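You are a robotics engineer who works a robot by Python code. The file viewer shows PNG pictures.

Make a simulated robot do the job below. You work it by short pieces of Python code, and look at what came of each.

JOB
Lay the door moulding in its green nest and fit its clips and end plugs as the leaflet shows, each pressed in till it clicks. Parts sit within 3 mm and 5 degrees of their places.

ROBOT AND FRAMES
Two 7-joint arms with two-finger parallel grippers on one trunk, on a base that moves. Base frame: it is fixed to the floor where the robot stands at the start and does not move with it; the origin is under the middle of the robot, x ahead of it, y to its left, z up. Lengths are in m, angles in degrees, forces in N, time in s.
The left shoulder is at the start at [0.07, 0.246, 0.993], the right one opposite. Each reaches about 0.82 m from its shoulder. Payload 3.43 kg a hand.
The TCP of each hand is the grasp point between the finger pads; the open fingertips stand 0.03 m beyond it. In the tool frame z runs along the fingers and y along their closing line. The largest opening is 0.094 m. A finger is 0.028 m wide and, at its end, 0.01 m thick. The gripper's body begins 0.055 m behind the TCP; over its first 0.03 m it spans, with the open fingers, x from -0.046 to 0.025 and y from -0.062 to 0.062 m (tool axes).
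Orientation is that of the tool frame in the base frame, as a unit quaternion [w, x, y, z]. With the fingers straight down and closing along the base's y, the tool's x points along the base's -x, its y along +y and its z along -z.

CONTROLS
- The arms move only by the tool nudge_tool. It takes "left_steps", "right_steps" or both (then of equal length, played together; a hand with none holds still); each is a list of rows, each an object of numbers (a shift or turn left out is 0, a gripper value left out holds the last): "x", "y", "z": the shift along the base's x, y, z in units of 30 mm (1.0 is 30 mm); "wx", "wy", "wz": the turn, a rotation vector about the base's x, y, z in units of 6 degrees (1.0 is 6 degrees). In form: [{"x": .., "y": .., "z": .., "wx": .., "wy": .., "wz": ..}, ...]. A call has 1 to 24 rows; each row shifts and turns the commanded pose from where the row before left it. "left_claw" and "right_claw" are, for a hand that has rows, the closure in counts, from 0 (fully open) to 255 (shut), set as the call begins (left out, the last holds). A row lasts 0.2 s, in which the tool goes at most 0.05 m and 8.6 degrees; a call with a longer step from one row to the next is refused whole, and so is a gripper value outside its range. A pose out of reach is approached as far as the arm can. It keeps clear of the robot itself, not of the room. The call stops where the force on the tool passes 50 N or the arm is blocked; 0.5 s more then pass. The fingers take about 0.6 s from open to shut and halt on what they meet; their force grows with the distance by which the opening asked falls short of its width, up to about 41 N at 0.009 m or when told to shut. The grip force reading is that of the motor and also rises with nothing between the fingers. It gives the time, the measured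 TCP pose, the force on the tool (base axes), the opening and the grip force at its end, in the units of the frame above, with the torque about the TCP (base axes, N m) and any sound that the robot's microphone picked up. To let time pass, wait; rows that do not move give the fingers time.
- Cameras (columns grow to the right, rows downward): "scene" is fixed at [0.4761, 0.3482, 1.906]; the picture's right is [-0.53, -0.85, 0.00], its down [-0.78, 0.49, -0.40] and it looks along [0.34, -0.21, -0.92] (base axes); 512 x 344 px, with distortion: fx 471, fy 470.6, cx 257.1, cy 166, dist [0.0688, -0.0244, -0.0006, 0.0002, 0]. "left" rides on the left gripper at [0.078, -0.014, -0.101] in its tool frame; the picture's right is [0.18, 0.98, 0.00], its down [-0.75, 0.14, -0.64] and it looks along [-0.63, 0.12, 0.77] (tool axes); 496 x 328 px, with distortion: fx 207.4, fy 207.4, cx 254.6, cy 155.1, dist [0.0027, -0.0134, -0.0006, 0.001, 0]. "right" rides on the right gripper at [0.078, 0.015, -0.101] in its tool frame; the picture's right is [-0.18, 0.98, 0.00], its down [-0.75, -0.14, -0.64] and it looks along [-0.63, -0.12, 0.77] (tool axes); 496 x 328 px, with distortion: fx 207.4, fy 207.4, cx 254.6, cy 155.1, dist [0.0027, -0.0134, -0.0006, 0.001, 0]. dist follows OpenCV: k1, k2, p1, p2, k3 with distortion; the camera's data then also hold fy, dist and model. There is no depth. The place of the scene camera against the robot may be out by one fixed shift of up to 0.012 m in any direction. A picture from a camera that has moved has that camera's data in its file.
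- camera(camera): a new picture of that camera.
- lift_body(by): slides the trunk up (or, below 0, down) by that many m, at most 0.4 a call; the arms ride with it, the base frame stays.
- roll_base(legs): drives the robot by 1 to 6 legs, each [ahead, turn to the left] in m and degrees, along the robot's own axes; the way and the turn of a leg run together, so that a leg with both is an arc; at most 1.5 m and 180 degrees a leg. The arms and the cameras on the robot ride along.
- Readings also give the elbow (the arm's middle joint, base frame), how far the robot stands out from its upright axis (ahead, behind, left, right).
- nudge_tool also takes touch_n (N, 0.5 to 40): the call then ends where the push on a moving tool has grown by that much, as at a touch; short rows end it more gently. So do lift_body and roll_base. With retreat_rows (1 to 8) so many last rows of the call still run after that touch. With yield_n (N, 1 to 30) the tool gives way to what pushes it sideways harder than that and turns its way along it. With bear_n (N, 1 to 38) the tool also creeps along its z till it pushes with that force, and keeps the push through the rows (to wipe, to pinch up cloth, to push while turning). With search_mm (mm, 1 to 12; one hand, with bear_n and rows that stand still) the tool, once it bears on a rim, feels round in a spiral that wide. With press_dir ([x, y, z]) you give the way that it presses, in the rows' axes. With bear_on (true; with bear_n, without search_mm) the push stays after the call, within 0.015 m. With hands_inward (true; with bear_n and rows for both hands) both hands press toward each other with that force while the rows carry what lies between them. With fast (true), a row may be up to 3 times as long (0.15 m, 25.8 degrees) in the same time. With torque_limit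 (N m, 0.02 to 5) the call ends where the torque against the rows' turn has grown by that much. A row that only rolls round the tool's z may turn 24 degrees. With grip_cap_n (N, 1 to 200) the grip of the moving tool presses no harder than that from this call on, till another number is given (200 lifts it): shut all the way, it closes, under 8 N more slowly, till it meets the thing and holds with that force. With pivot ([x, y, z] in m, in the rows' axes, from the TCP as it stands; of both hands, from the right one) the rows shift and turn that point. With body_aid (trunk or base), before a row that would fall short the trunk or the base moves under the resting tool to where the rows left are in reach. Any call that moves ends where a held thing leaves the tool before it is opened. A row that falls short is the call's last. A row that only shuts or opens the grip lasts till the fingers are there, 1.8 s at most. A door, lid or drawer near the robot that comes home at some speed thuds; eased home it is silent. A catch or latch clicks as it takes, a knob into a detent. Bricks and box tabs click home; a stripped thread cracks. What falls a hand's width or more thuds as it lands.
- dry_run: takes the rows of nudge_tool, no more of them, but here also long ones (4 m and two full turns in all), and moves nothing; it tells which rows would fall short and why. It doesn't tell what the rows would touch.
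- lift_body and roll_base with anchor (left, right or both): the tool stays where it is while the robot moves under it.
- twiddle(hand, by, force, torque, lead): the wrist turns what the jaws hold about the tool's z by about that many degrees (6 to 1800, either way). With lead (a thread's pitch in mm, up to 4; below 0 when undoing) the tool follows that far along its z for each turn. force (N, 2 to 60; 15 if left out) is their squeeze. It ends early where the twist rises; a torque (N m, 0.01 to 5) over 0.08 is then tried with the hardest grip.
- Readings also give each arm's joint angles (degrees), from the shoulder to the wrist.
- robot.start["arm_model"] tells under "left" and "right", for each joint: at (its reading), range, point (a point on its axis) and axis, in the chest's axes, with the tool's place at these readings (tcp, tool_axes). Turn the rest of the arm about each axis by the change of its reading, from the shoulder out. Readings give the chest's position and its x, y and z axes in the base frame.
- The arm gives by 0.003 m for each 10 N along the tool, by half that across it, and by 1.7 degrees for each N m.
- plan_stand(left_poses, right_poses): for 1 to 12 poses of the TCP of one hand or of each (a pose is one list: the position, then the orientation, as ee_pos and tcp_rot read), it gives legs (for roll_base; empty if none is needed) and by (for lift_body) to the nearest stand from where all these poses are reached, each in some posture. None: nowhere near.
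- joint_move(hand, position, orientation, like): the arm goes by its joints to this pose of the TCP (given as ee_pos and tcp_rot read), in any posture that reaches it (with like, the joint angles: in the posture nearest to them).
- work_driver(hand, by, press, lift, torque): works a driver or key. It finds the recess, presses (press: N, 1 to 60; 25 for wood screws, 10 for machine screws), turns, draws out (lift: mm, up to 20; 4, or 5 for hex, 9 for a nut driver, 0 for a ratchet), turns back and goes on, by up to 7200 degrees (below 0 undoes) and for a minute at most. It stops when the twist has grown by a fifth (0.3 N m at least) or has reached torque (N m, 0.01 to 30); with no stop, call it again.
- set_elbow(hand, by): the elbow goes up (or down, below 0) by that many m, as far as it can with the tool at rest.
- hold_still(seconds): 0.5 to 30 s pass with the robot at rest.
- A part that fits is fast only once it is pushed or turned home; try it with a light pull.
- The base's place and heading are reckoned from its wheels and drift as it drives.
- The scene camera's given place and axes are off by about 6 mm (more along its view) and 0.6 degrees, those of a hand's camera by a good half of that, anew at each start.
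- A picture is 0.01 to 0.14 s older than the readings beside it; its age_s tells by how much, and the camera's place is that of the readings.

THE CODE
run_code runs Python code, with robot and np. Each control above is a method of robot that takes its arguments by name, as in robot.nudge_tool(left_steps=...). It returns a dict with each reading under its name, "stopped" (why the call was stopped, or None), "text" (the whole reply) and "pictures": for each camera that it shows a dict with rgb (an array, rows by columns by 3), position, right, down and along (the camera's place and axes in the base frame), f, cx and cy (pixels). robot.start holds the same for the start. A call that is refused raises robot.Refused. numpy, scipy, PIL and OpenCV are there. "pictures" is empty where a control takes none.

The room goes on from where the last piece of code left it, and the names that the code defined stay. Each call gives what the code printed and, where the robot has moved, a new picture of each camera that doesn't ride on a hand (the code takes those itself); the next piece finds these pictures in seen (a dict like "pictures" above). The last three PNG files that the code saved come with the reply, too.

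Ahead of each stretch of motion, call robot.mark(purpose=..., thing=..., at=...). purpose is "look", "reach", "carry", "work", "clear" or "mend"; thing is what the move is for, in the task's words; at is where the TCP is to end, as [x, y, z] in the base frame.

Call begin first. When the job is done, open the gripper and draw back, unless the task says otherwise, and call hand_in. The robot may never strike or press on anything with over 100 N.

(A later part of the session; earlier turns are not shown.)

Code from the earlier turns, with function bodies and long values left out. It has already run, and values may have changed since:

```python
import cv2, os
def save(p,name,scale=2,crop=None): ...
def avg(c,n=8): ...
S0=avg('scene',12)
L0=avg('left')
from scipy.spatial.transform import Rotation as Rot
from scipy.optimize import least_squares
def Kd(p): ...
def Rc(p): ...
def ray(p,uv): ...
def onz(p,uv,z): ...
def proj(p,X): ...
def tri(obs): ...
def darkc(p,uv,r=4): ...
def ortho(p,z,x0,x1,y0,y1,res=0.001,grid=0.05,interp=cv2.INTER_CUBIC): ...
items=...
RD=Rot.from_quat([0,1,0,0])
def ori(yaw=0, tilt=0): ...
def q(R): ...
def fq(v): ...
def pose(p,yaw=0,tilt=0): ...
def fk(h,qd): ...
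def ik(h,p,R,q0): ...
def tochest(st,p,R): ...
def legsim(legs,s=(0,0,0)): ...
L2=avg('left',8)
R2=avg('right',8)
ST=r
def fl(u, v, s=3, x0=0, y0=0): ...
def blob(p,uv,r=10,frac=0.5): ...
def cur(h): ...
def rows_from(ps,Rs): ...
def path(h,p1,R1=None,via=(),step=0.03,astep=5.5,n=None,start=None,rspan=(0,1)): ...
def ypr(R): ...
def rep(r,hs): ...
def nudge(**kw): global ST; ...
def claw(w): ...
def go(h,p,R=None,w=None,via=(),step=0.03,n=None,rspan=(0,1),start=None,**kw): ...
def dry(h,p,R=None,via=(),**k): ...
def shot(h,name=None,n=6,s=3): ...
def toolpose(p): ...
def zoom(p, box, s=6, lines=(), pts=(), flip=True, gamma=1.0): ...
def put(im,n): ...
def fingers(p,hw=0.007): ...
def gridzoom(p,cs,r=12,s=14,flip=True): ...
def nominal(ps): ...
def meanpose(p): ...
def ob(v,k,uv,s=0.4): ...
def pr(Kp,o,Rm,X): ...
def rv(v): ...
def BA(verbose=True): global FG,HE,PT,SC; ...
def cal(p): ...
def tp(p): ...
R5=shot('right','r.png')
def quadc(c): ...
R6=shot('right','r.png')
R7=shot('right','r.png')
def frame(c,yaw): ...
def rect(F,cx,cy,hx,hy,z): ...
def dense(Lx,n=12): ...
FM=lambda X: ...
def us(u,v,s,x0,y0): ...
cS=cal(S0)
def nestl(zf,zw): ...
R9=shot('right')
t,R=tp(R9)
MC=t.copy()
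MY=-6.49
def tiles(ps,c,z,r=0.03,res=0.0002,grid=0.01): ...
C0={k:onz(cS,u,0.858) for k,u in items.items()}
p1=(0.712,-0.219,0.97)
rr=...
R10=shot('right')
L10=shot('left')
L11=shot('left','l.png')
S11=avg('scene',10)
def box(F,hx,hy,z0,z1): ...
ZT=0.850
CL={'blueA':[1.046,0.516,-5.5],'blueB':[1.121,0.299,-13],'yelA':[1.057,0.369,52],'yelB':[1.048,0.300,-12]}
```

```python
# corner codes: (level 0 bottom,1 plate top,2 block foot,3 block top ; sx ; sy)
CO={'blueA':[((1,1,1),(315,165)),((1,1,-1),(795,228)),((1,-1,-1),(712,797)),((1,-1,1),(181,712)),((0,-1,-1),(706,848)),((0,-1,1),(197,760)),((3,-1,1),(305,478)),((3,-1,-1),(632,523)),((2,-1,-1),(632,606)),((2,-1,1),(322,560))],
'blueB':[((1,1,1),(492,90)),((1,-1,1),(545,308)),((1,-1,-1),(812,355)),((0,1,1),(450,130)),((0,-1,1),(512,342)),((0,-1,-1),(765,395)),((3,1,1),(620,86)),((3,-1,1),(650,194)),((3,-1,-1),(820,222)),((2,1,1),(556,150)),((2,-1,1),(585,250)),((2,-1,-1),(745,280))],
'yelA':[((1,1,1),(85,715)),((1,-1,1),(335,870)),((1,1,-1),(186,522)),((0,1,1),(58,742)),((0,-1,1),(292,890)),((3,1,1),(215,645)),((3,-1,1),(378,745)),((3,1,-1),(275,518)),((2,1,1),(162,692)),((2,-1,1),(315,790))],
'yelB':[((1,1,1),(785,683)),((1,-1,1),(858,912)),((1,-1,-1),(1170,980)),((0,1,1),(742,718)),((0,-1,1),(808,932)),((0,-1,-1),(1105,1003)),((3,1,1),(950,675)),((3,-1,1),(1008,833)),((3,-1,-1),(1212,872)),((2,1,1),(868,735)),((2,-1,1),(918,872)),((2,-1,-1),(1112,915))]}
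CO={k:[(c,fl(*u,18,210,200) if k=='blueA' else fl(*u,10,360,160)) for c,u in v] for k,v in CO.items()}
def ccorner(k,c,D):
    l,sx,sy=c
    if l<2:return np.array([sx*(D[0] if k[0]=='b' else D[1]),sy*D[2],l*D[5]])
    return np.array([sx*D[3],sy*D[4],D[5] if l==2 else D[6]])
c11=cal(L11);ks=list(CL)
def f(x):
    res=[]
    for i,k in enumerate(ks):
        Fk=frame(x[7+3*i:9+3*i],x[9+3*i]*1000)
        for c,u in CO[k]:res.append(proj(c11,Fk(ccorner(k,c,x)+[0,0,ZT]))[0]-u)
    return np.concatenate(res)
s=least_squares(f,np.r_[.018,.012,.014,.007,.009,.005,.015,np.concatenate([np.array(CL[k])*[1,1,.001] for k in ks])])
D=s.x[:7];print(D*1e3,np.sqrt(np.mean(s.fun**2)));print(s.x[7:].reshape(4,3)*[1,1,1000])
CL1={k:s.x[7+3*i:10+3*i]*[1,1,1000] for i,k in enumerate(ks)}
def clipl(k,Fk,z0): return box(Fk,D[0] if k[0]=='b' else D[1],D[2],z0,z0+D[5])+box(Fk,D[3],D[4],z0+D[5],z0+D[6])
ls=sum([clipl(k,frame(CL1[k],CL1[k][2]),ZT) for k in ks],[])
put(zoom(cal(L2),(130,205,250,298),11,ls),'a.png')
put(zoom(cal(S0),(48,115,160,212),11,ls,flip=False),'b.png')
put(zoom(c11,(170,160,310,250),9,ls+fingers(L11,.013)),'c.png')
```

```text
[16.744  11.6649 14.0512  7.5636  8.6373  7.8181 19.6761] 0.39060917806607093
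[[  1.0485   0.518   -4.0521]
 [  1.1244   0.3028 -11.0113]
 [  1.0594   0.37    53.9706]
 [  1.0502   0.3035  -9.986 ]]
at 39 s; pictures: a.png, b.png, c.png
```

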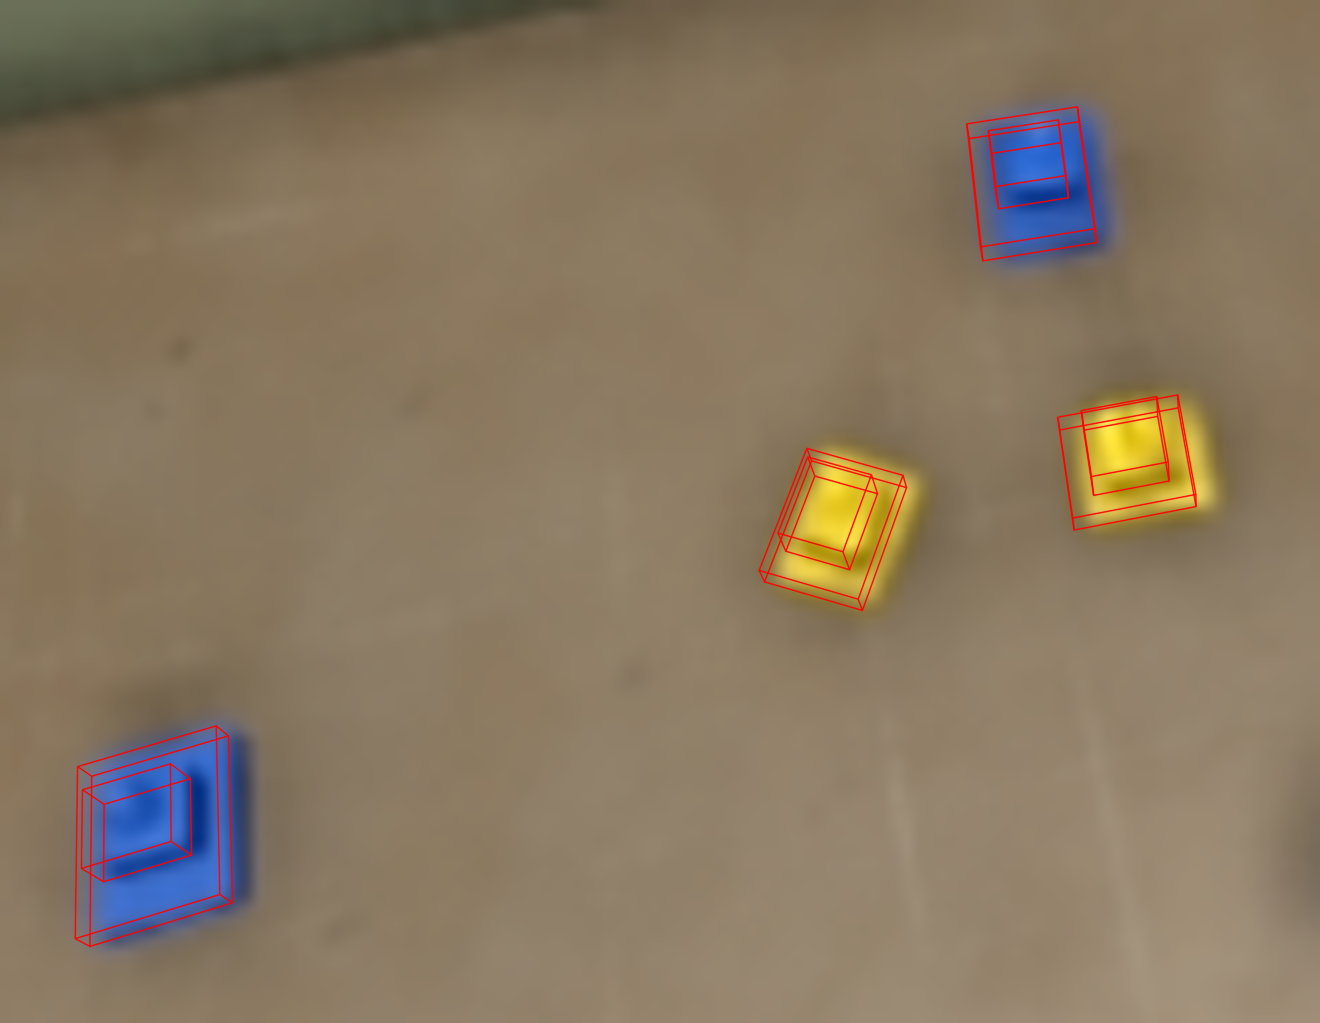

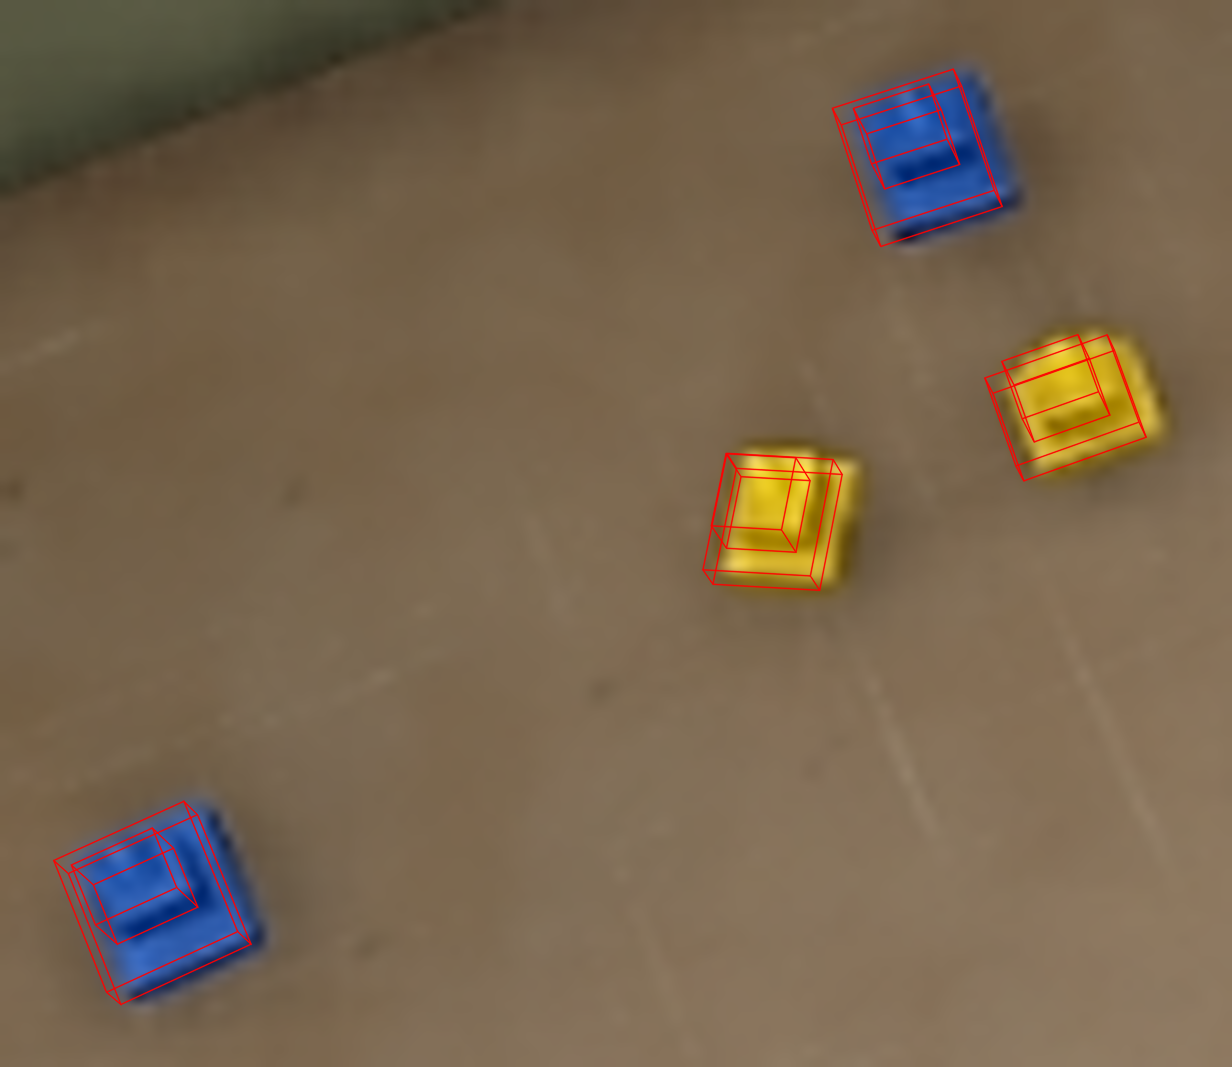

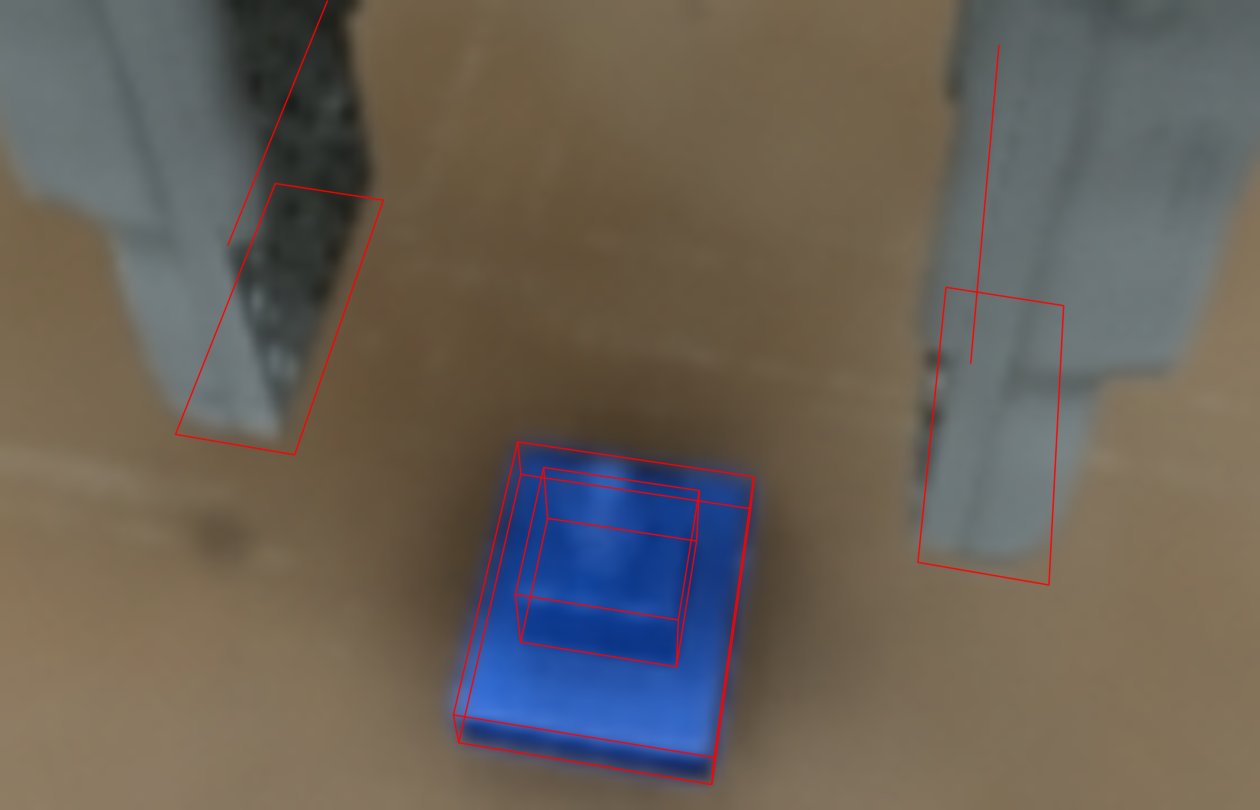

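```python
def fingers(p,hw=0.013):
    t,R=tp(p);w=p['st'][p['h']+'_width']/2
    return [t+R.apply([[hw,s*w,.03],[-hw,s*w,.03],[-hw,s*(w+.01),.03],[hw,s*(w+.01),.03],[hw,s*w,.03]]) for s in(1,-1)]
t,R=tp(R7)
ls=[dense(FM([[s*x,-.1,.011],[s*x,.075,.011]])) for s in(1,-1) for x in (.017,.015)]
put(np.hstack([zoom(cal(R7),(210,215,320,328),7,ls,gamma=2.5),zoom(cal(R6),(210,215,320,328),7,gamma=3)]),'a.png')
put(np.hstack([zoom(cal(R7),(210,120,290,220),9,ls),zoom(cal(R5),(205,120,285,220),9)]),'b.png')
put(np.vstack([zoom(cal(L0),(340,190,496,250),9,gamma=2),zoom(cal(L10),(340,295,418,328),18,gamma=2.5)]),'c.png')
```

```text
at 39 s; pictures: a.png, b.png, c.png
```

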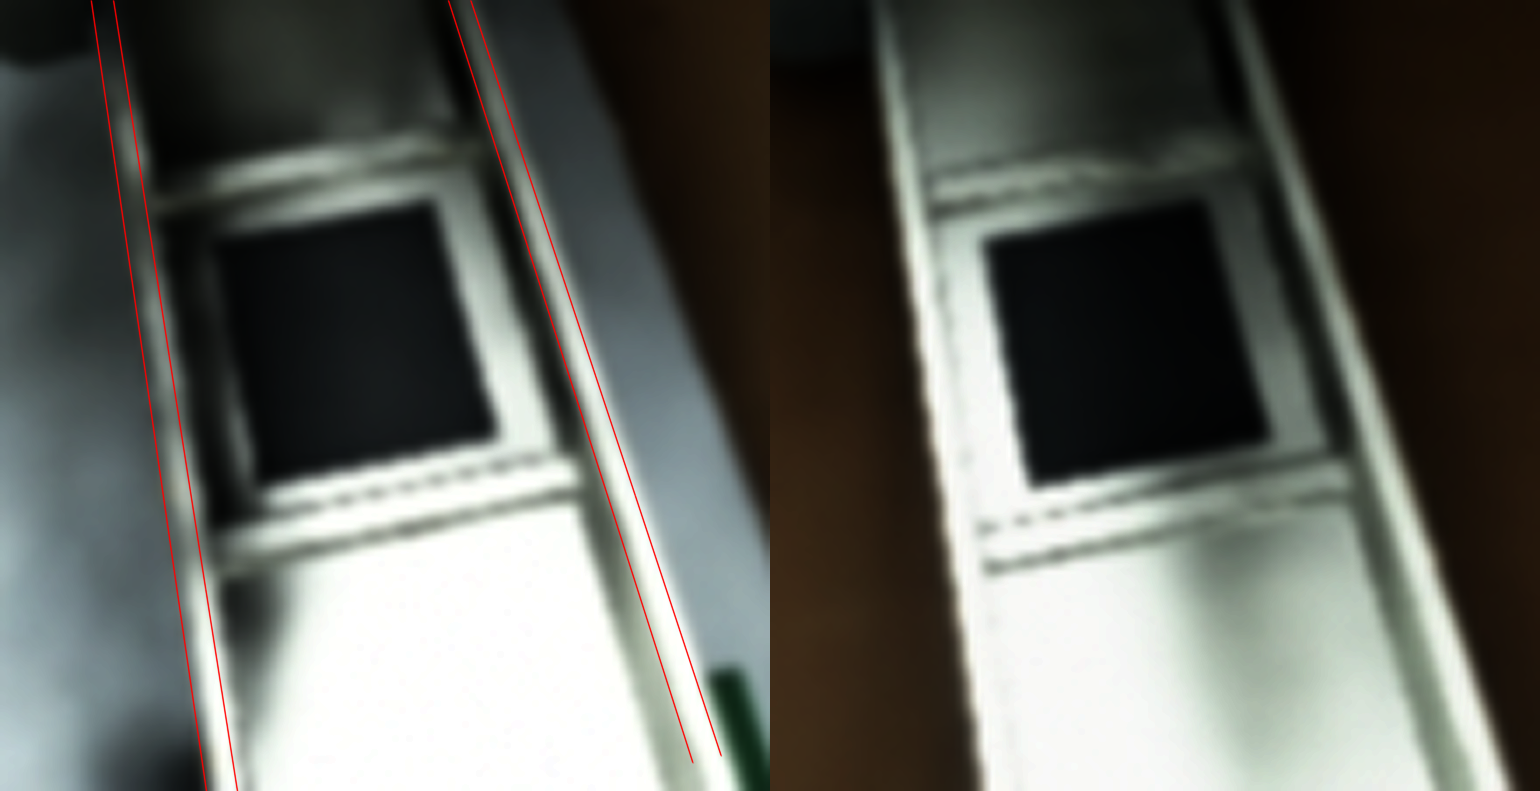

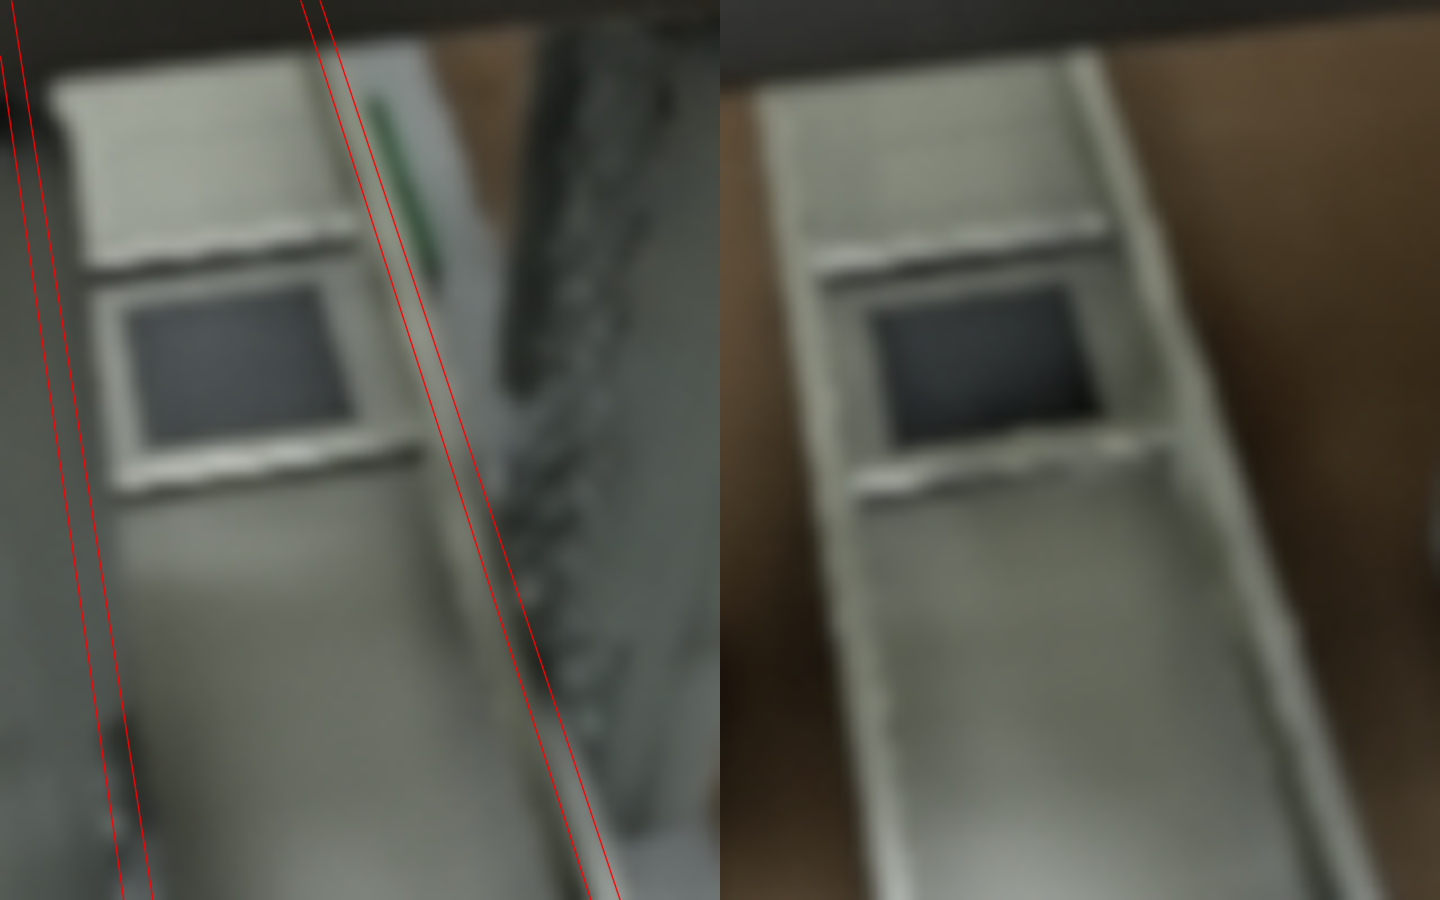

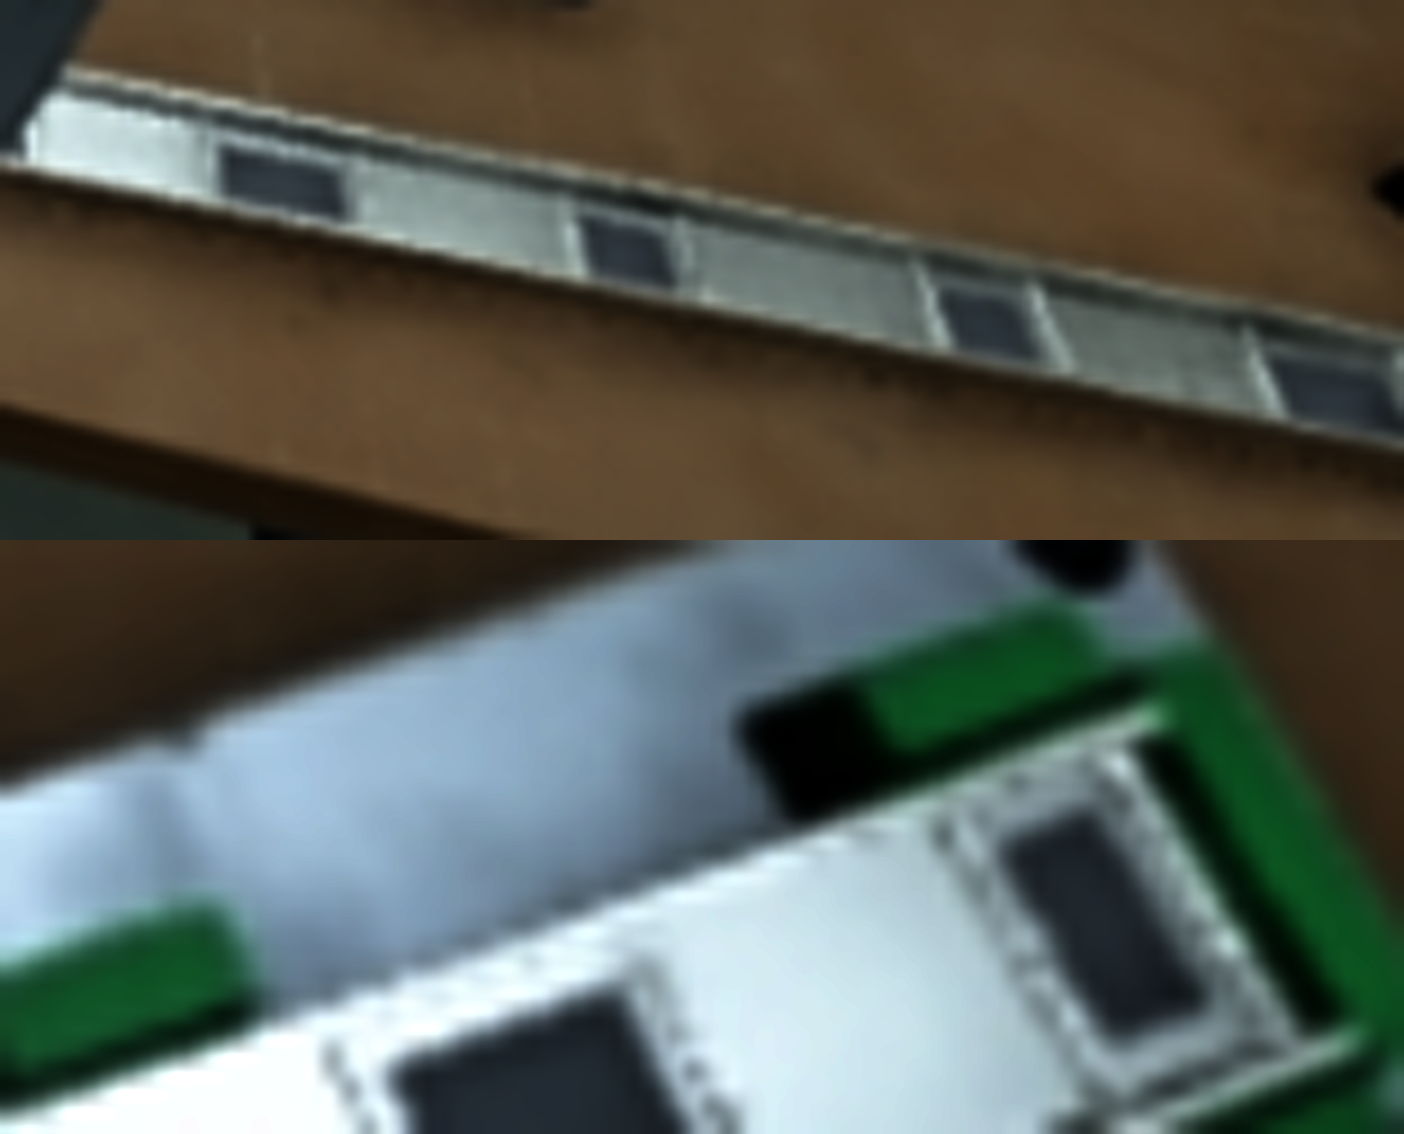

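```python
go('left',(1.0485,0.518,0.891),ori(-4.2),w=0.036,start=tp(L11),step=0.015)
L12=shot('left');print(tp(L12)[0],ypr(tp(L12)[1]))
put(zoom(cal(L12),(180,140,300,240),11,clipl('blueA',frame(CL1['blueA'],CL1['blueA'][2]),ZT)+fingers(L12)),'a.png')
```

```text
t 40.8 stopped: None chest [0.3607, 0.2522, 1.0951]
left [1.0488, 0.5172, 0.8911] [-4.36  0.13  0.34] F [0.2, -0.6, -1.2] M [-0.01, -0.01, 0.0] w 0.0361 0.1 q [138.1, 24.9, -35.2, 82.4, 25.1, -59.6, -4.3]
  >> left joints allow a turn about the tool's z of: [220.0, -190.0]
[1.0491 0.5174 0.8912] [-4.3829  0.1896  0.2649]
at 41 s; pictures: scene, a.png
```

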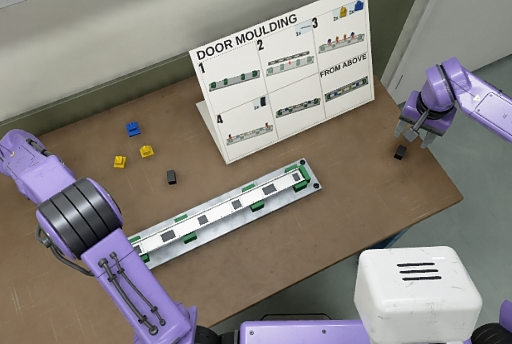

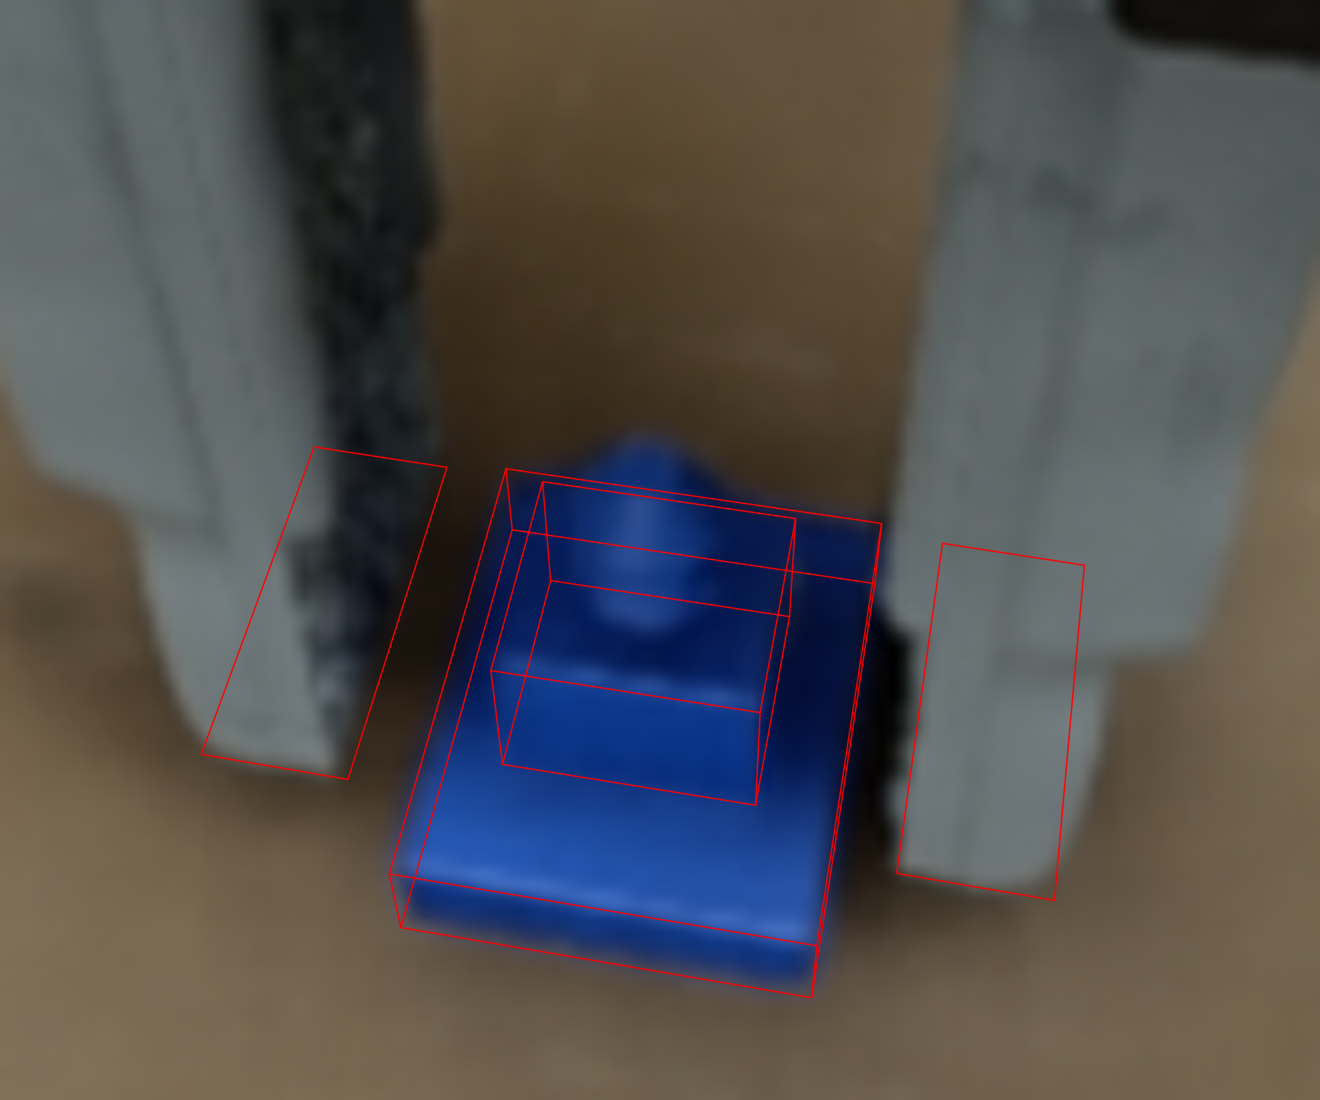

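```python
nudge(left_steps=[{}],left_claw=255,grip_cap_n=200)
L13=shot('left')
FMo=frame(MC,MY);PY=[.1955,.125,.0417,-.0417,-.125,-.1955];PH=[.0062,.0141,.0091,.0091,.0141,.0062];ZP=0.8823
tg=FMo([0,PY[1],0]);print(tg)
if 0.014<ST['left_width']<0.02:
    via=[(1.049,0.5174,0.98),(0.90,0.41,1.01)]
    dry('left',(tg[0],tg[1],0.915),ori(MY-90),via=via)
    robot.mark(purpose='carry',thing='blue clip',at=[tg[0],tg[1],0.923])
    go('left',(tg[0],tg[1],0.99),ori(MY-90),via=via,start=tp(L13),rspan=(.12,1))
    L14=shot('left','l.png',s=2);print(tp(L14)[0],ypr(tp(L14)[1]))
    def mouldl(Fm): return [rect(Fm,0,y,.0098,h,ZP) for y,h in zip(PY,PH)]+[dense(Fm([[s*.017,-.21,ZP+.009],[s*.017,.21,ZP+.009]])) for s in(1,-1)]
    def handF(p,off=(0,0,0.041),yaw=0):
        t,R=tp(p);Q=R*RD.inv();return lambda X:t+Q.apply(Rot.from_euler('z',yaw,degrees=True).apply(np.array(X,float))+np.array(off)*[1,1,-1])
    put(np.hstack([zoom(cal(L13),(190,150,290,250),7,clipl('b',handF(L13),0)),zoom(cal(L14),(190,150,290,250),7,clipl('b',handF(L14),0))]),'a.png')
    put(zoom(cal(L14),(150,125,320,328),6,mouldl(FMo)),'b.png')
```

```text
t 41.5 stopped: None chest [0.3605, 0.252, 1.0951]
left [1.0487, 0.5172, 0.8914] [-4.36 -0.34  0.13] F [0.9, 0.1, 0.8] M [0.02, 0.0, 0.03] w 0.0166 41.2 q [138.5, 25.0, -35.2, 82.8, 25.0, -59.0, -4.7]
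  >> left_mean force: [-0.14, 0.04, 0.34]
  >> right_mean force: [-0.11, 0.15, -0.1]
  >> left joints allow a turn about the tool's z of: [220.0, -190.0]
[0.8238 0.3561 0.    ]
every row is in reach
t 48.2 stopped: None chest [0.3605, 0.2527, 1.0946]
left [0.8231, 0.3549, 0.9896] [-96.16  -0.06   0.41] F [0.7, -0.6, 0.7] M [0.0, -0.01, -0.03] w 0.0166 40.9 q [158.6, 93.6, 39.7, 135.2, -30.6, -133.0, 28.9]
  >> left joints allow a turn about the tool's z of: [200.0, -140.0]
[0.8237 0.3562 0.9896] [-96.1786  -0.0422   0.313 ]
at 48 s; pictures: scene, l.png, a.png, b.png
```

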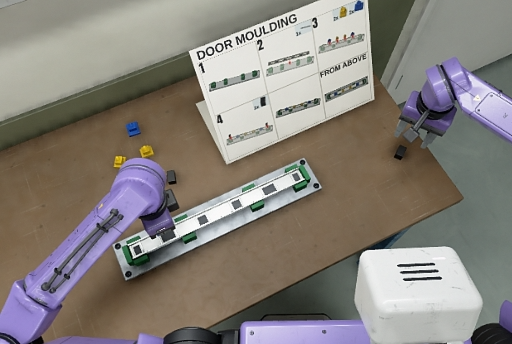

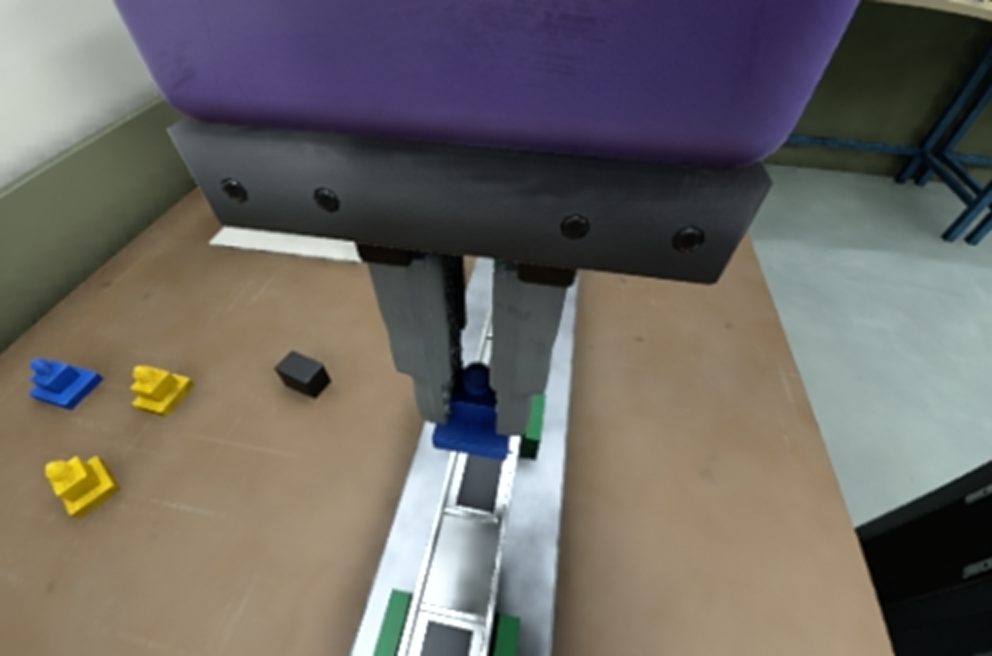

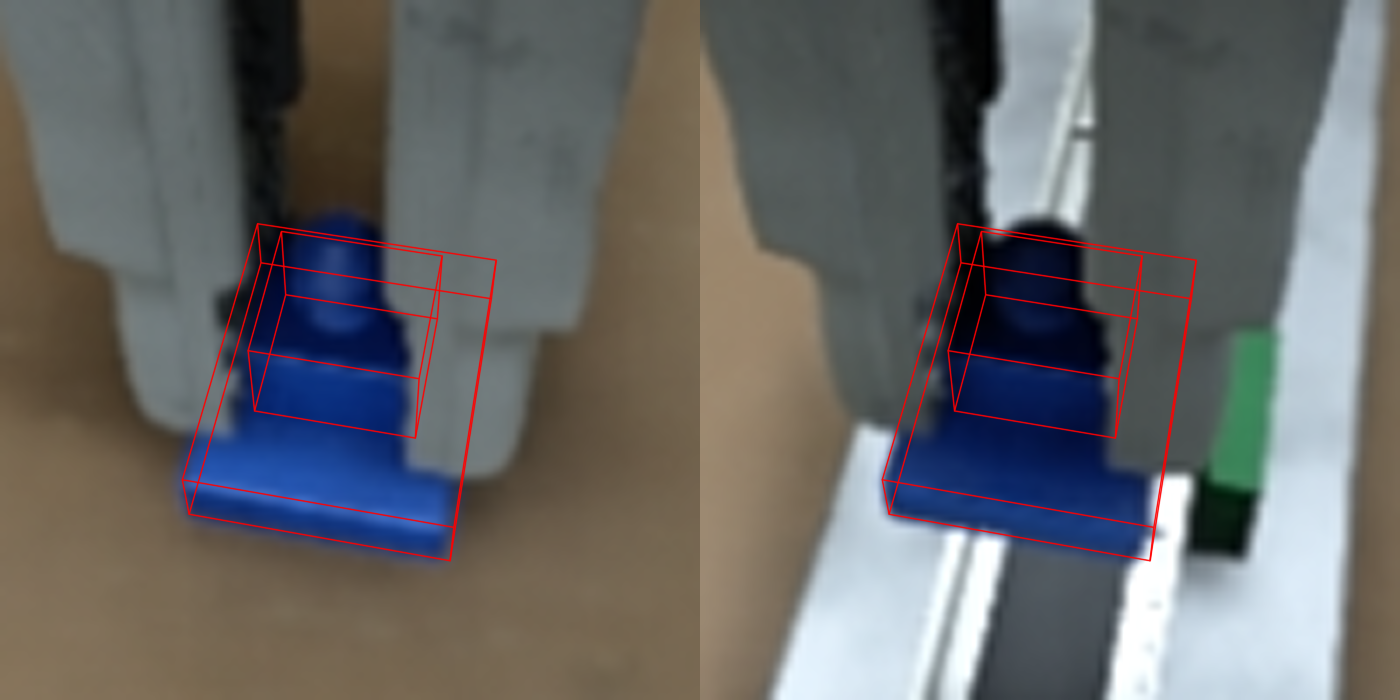

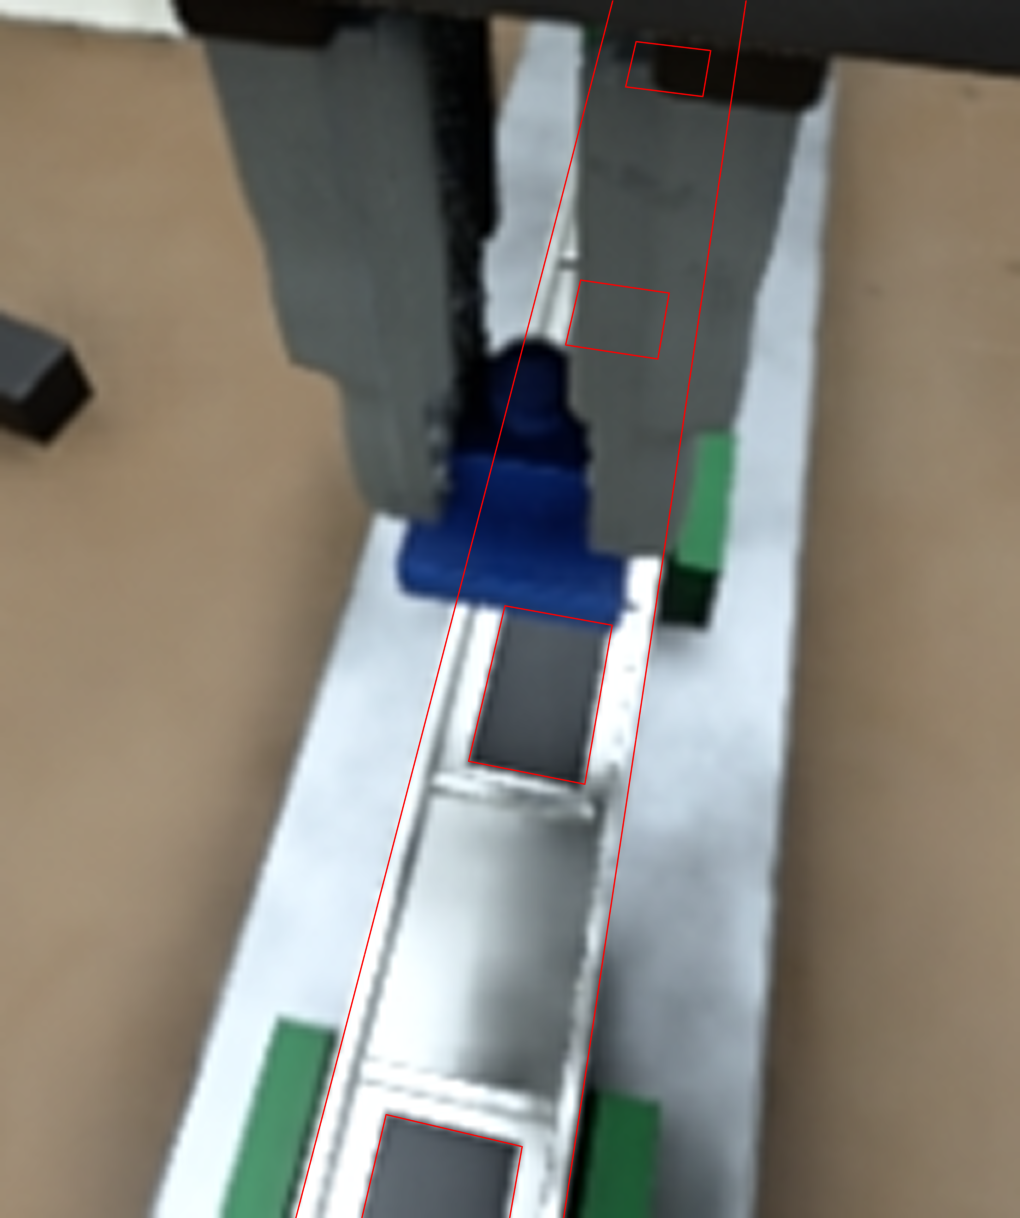

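```python
tg=FMo([-0.0002,PY[1]+0.0005,0])
go('left',(tg[0],tg[1],0.937),ori(MY-90),start=tp(L14),step=0.015)
L15=shot('left');print(tp(L15)[0],ypr(tp(L15)[1]),tg,ST['left_elbow'])
t,R=tp(L15)
put(zoom(cal(L15),(170,170,300,328),8,mouldl(FMo)+[rect(FMo,0,PY[1]+.0185,.015,.001,ZP+.002)]),'b.png')
```

```text
t 50.1 stopped: None chest [0.3593, 0.2511, 1.0943]
left [0.8249, 0.3555, 0.9376] [-96.73   0.31  -0.18] F [-0.1, 1.0, -0.2] M [0.02, -0.01, 0.02] w 0.0166 40.8 q [147.9, 96.2, 40.3, 137.1, -44.5, -123.9, 21.5]
  >> left joints allow a turn about the tool's z of: [200.0, -150.0]
[0.8236 0.355  0.9373] [-96.7723   0.3138  -0.2008] [0.8237 0.3566 0.    ] [0.7106, 0.6666, 1.0726]
at 50 s; pictures: scene, b.png
```

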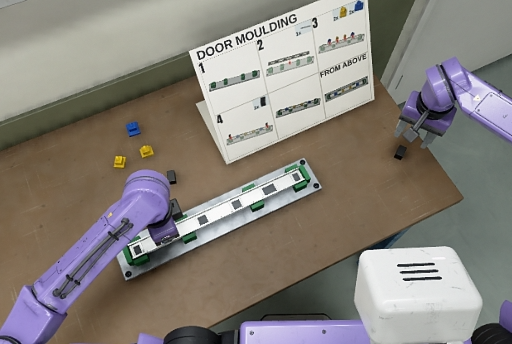

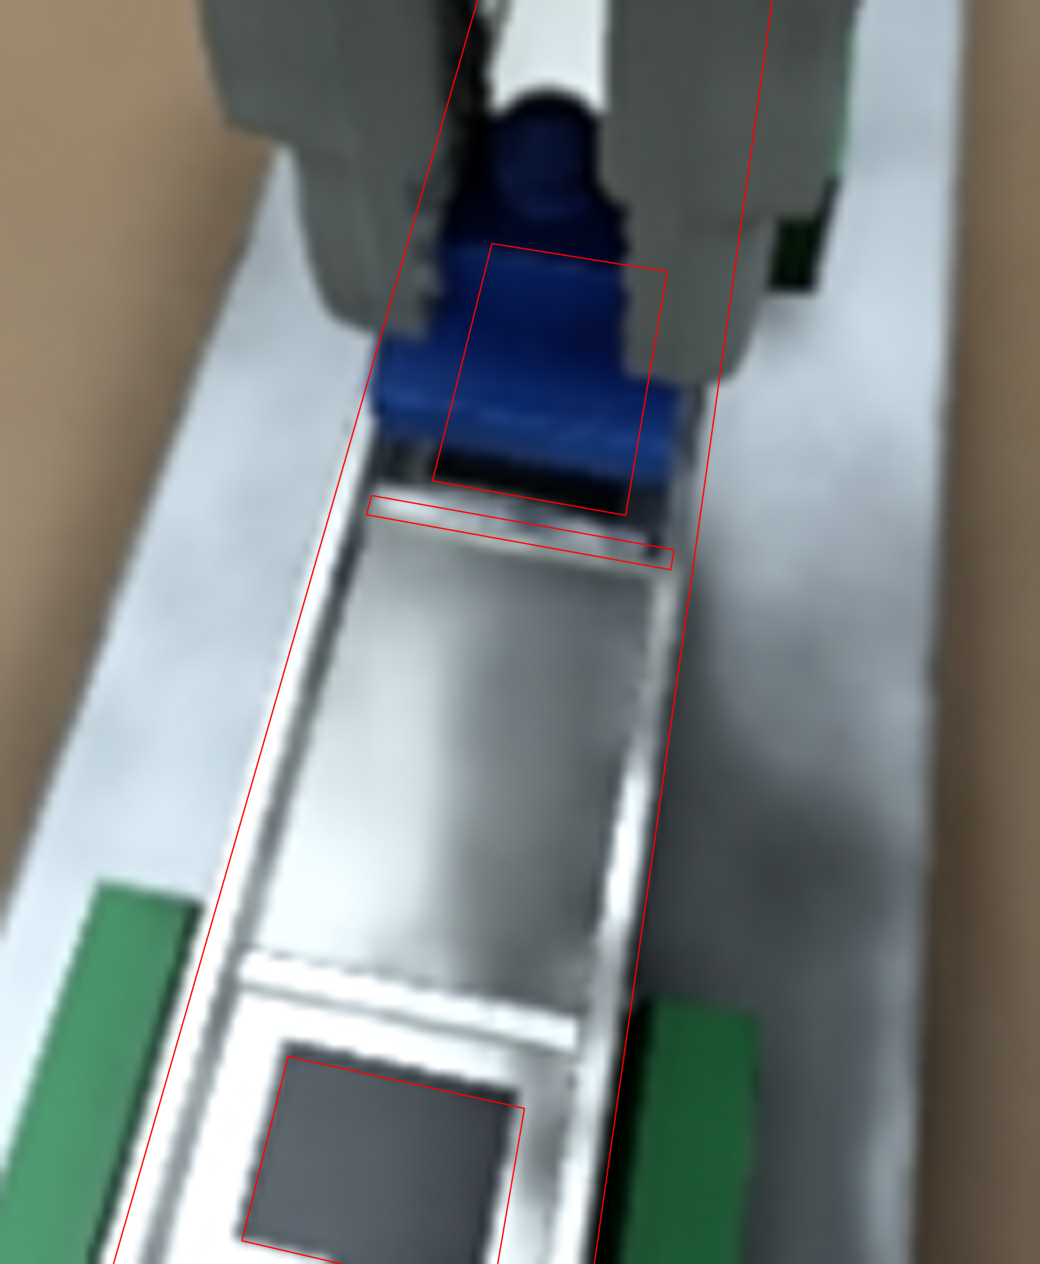

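```python
rows=[{'y':0.0009/.03,'z':-0.002/.03,'wz':.25/6}]+[{'z':-0.0013/0.03}]*14
r=nudge(left_steps=rows,touch_n=5)
L16=shot('left');print(tp(L16)[0],ypr(tp(L16)[1]))
PH[0]=PH[5]=.0066
put(zoom(cal(L16),(170,170,300,328),8,mouldl(FMo)[:1]),'b.png')
```

```text
t 51.9 stopped: stopped in row 7 (left hand): the force on the tool changed by as much as was asked; the commanded pose now lies on the row's line, as far along as the tool got chest [0.3592, 0.2511, 1.0943]
left [0.824, 0.3561, 0.9319] [-96.73   0.31  -0.18] F [-1.0, -0.4, 0.4] M [0.02, 0.01, 0.0] w 0.0166 40.8 q [147.5, 96.7, 39.8, 137.1, -45.7, -123.3, 20.9]
  >> left joints allow a turn about the tool's z of: [200.0, -150.0]
  >> stopped in row 7 (left hand): the force on the tool changed by as much as was asked; the commanded pose now lies on the row's line, as far along as the tool got
[0.8234 0.3562 0.9324] [-96.7748   0.3627  -0.2094]
at 52 s; pictures: scene, b.png
```

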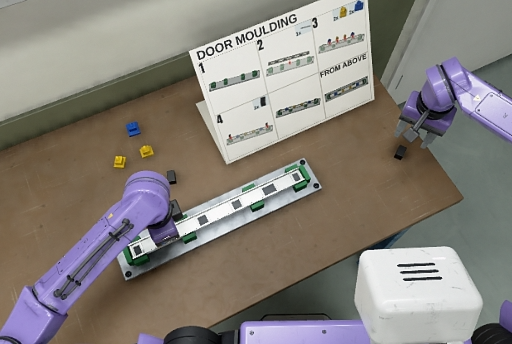

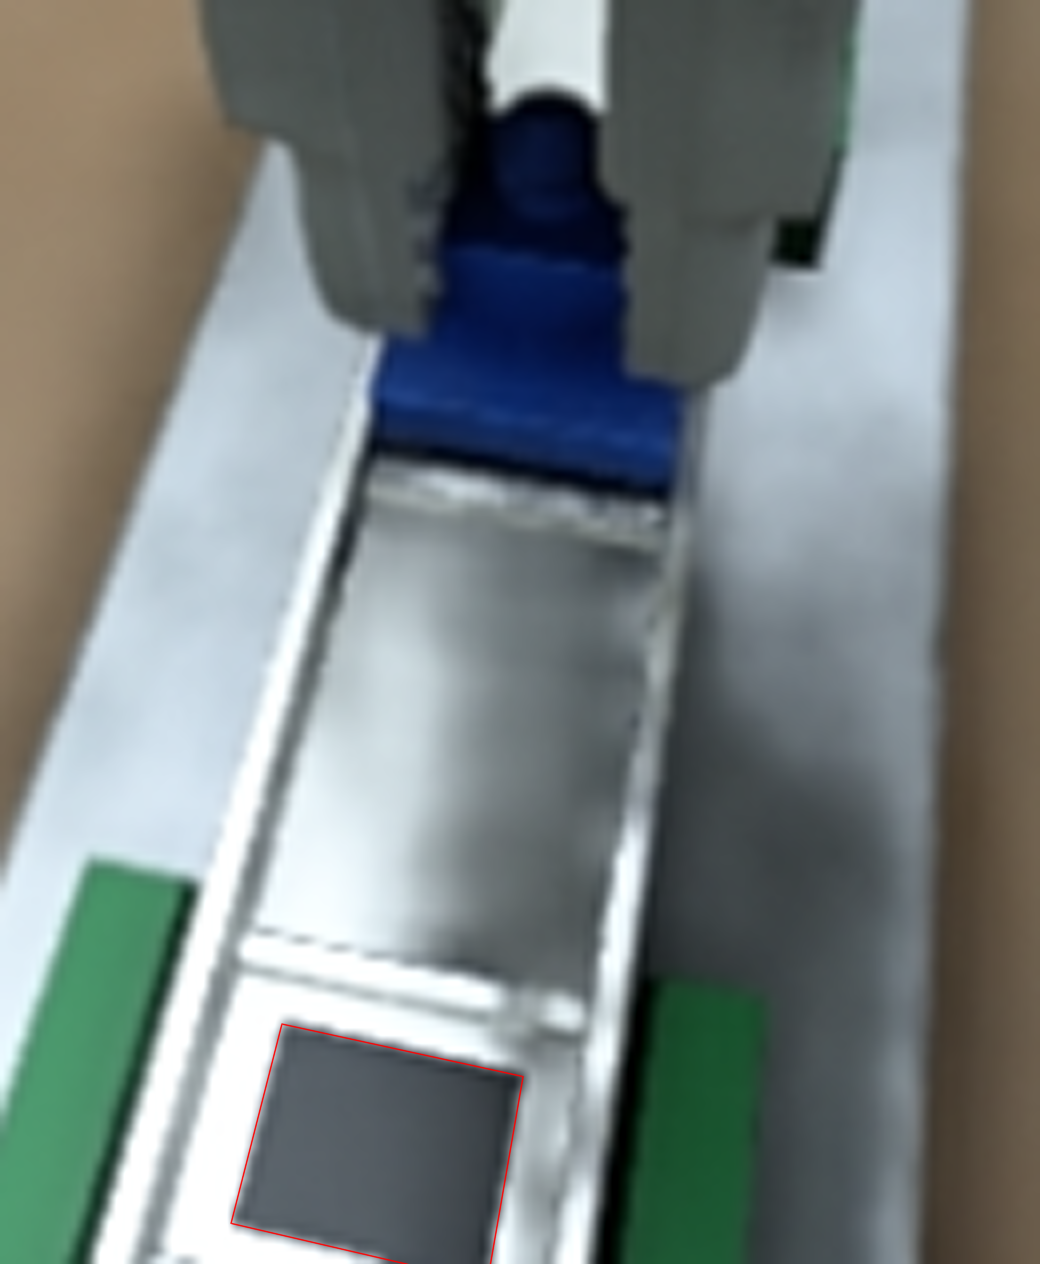

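```python
def lortho(p,Fm,z,cy,hx=.025,y0=-.03,y1=.03,res=.00006,gamma=1,marks=()):
    c=cal(p);xs=np.arange(hx,-hx,-res);ys=np.arange(cy+y0,cy+y1,res)
    Y,X=np.meshgrid(ys,xs,indexing='ij');Pn=Fm(np.c_[X.ravel(),Y.ravel(),np.full(X.size,z)])
    cc=(Pn-c['position'])@Rc(c);K,d=Kd(c)
    x=cc[:,0]/cc[:,2];y=cc[:,1]/cc[:,2];r2=x*x+y*y;k=1+d[0]*r2+d[1]*r2*r2
    u=K[0,0]*(x*k+2*d[2]*x*y+d[3]*(r2+2*x*x))+K[0,2];v=K[1,1]*(y*k+d[2]*(r2+2*y*y)+2*d[3]*x*y)+K[1,2]
    im=cv2.remap(p['rgb'],u.reshape(X.shape).astype(np.float32),v.reshape(X.shape).astype(np.float32),cv2.INTER_CUBIC)
    im=(255*(im/255.)**gamma).astype(np.uint8)
    for m in marks:
        j=int(round((hx-m)/res));im[::3,j]=(255,0,0)
    return im
put(np.hstack([lortho(p,FMo,.8913,PY[1],.022,0,.05,gamma=g,marks=(.017,.015,-.015,-.017,0)) for p,g in((L16,.7),(L14,1.6))]),'a.png')
```

```text
at 52 s; pictures: a.png
```

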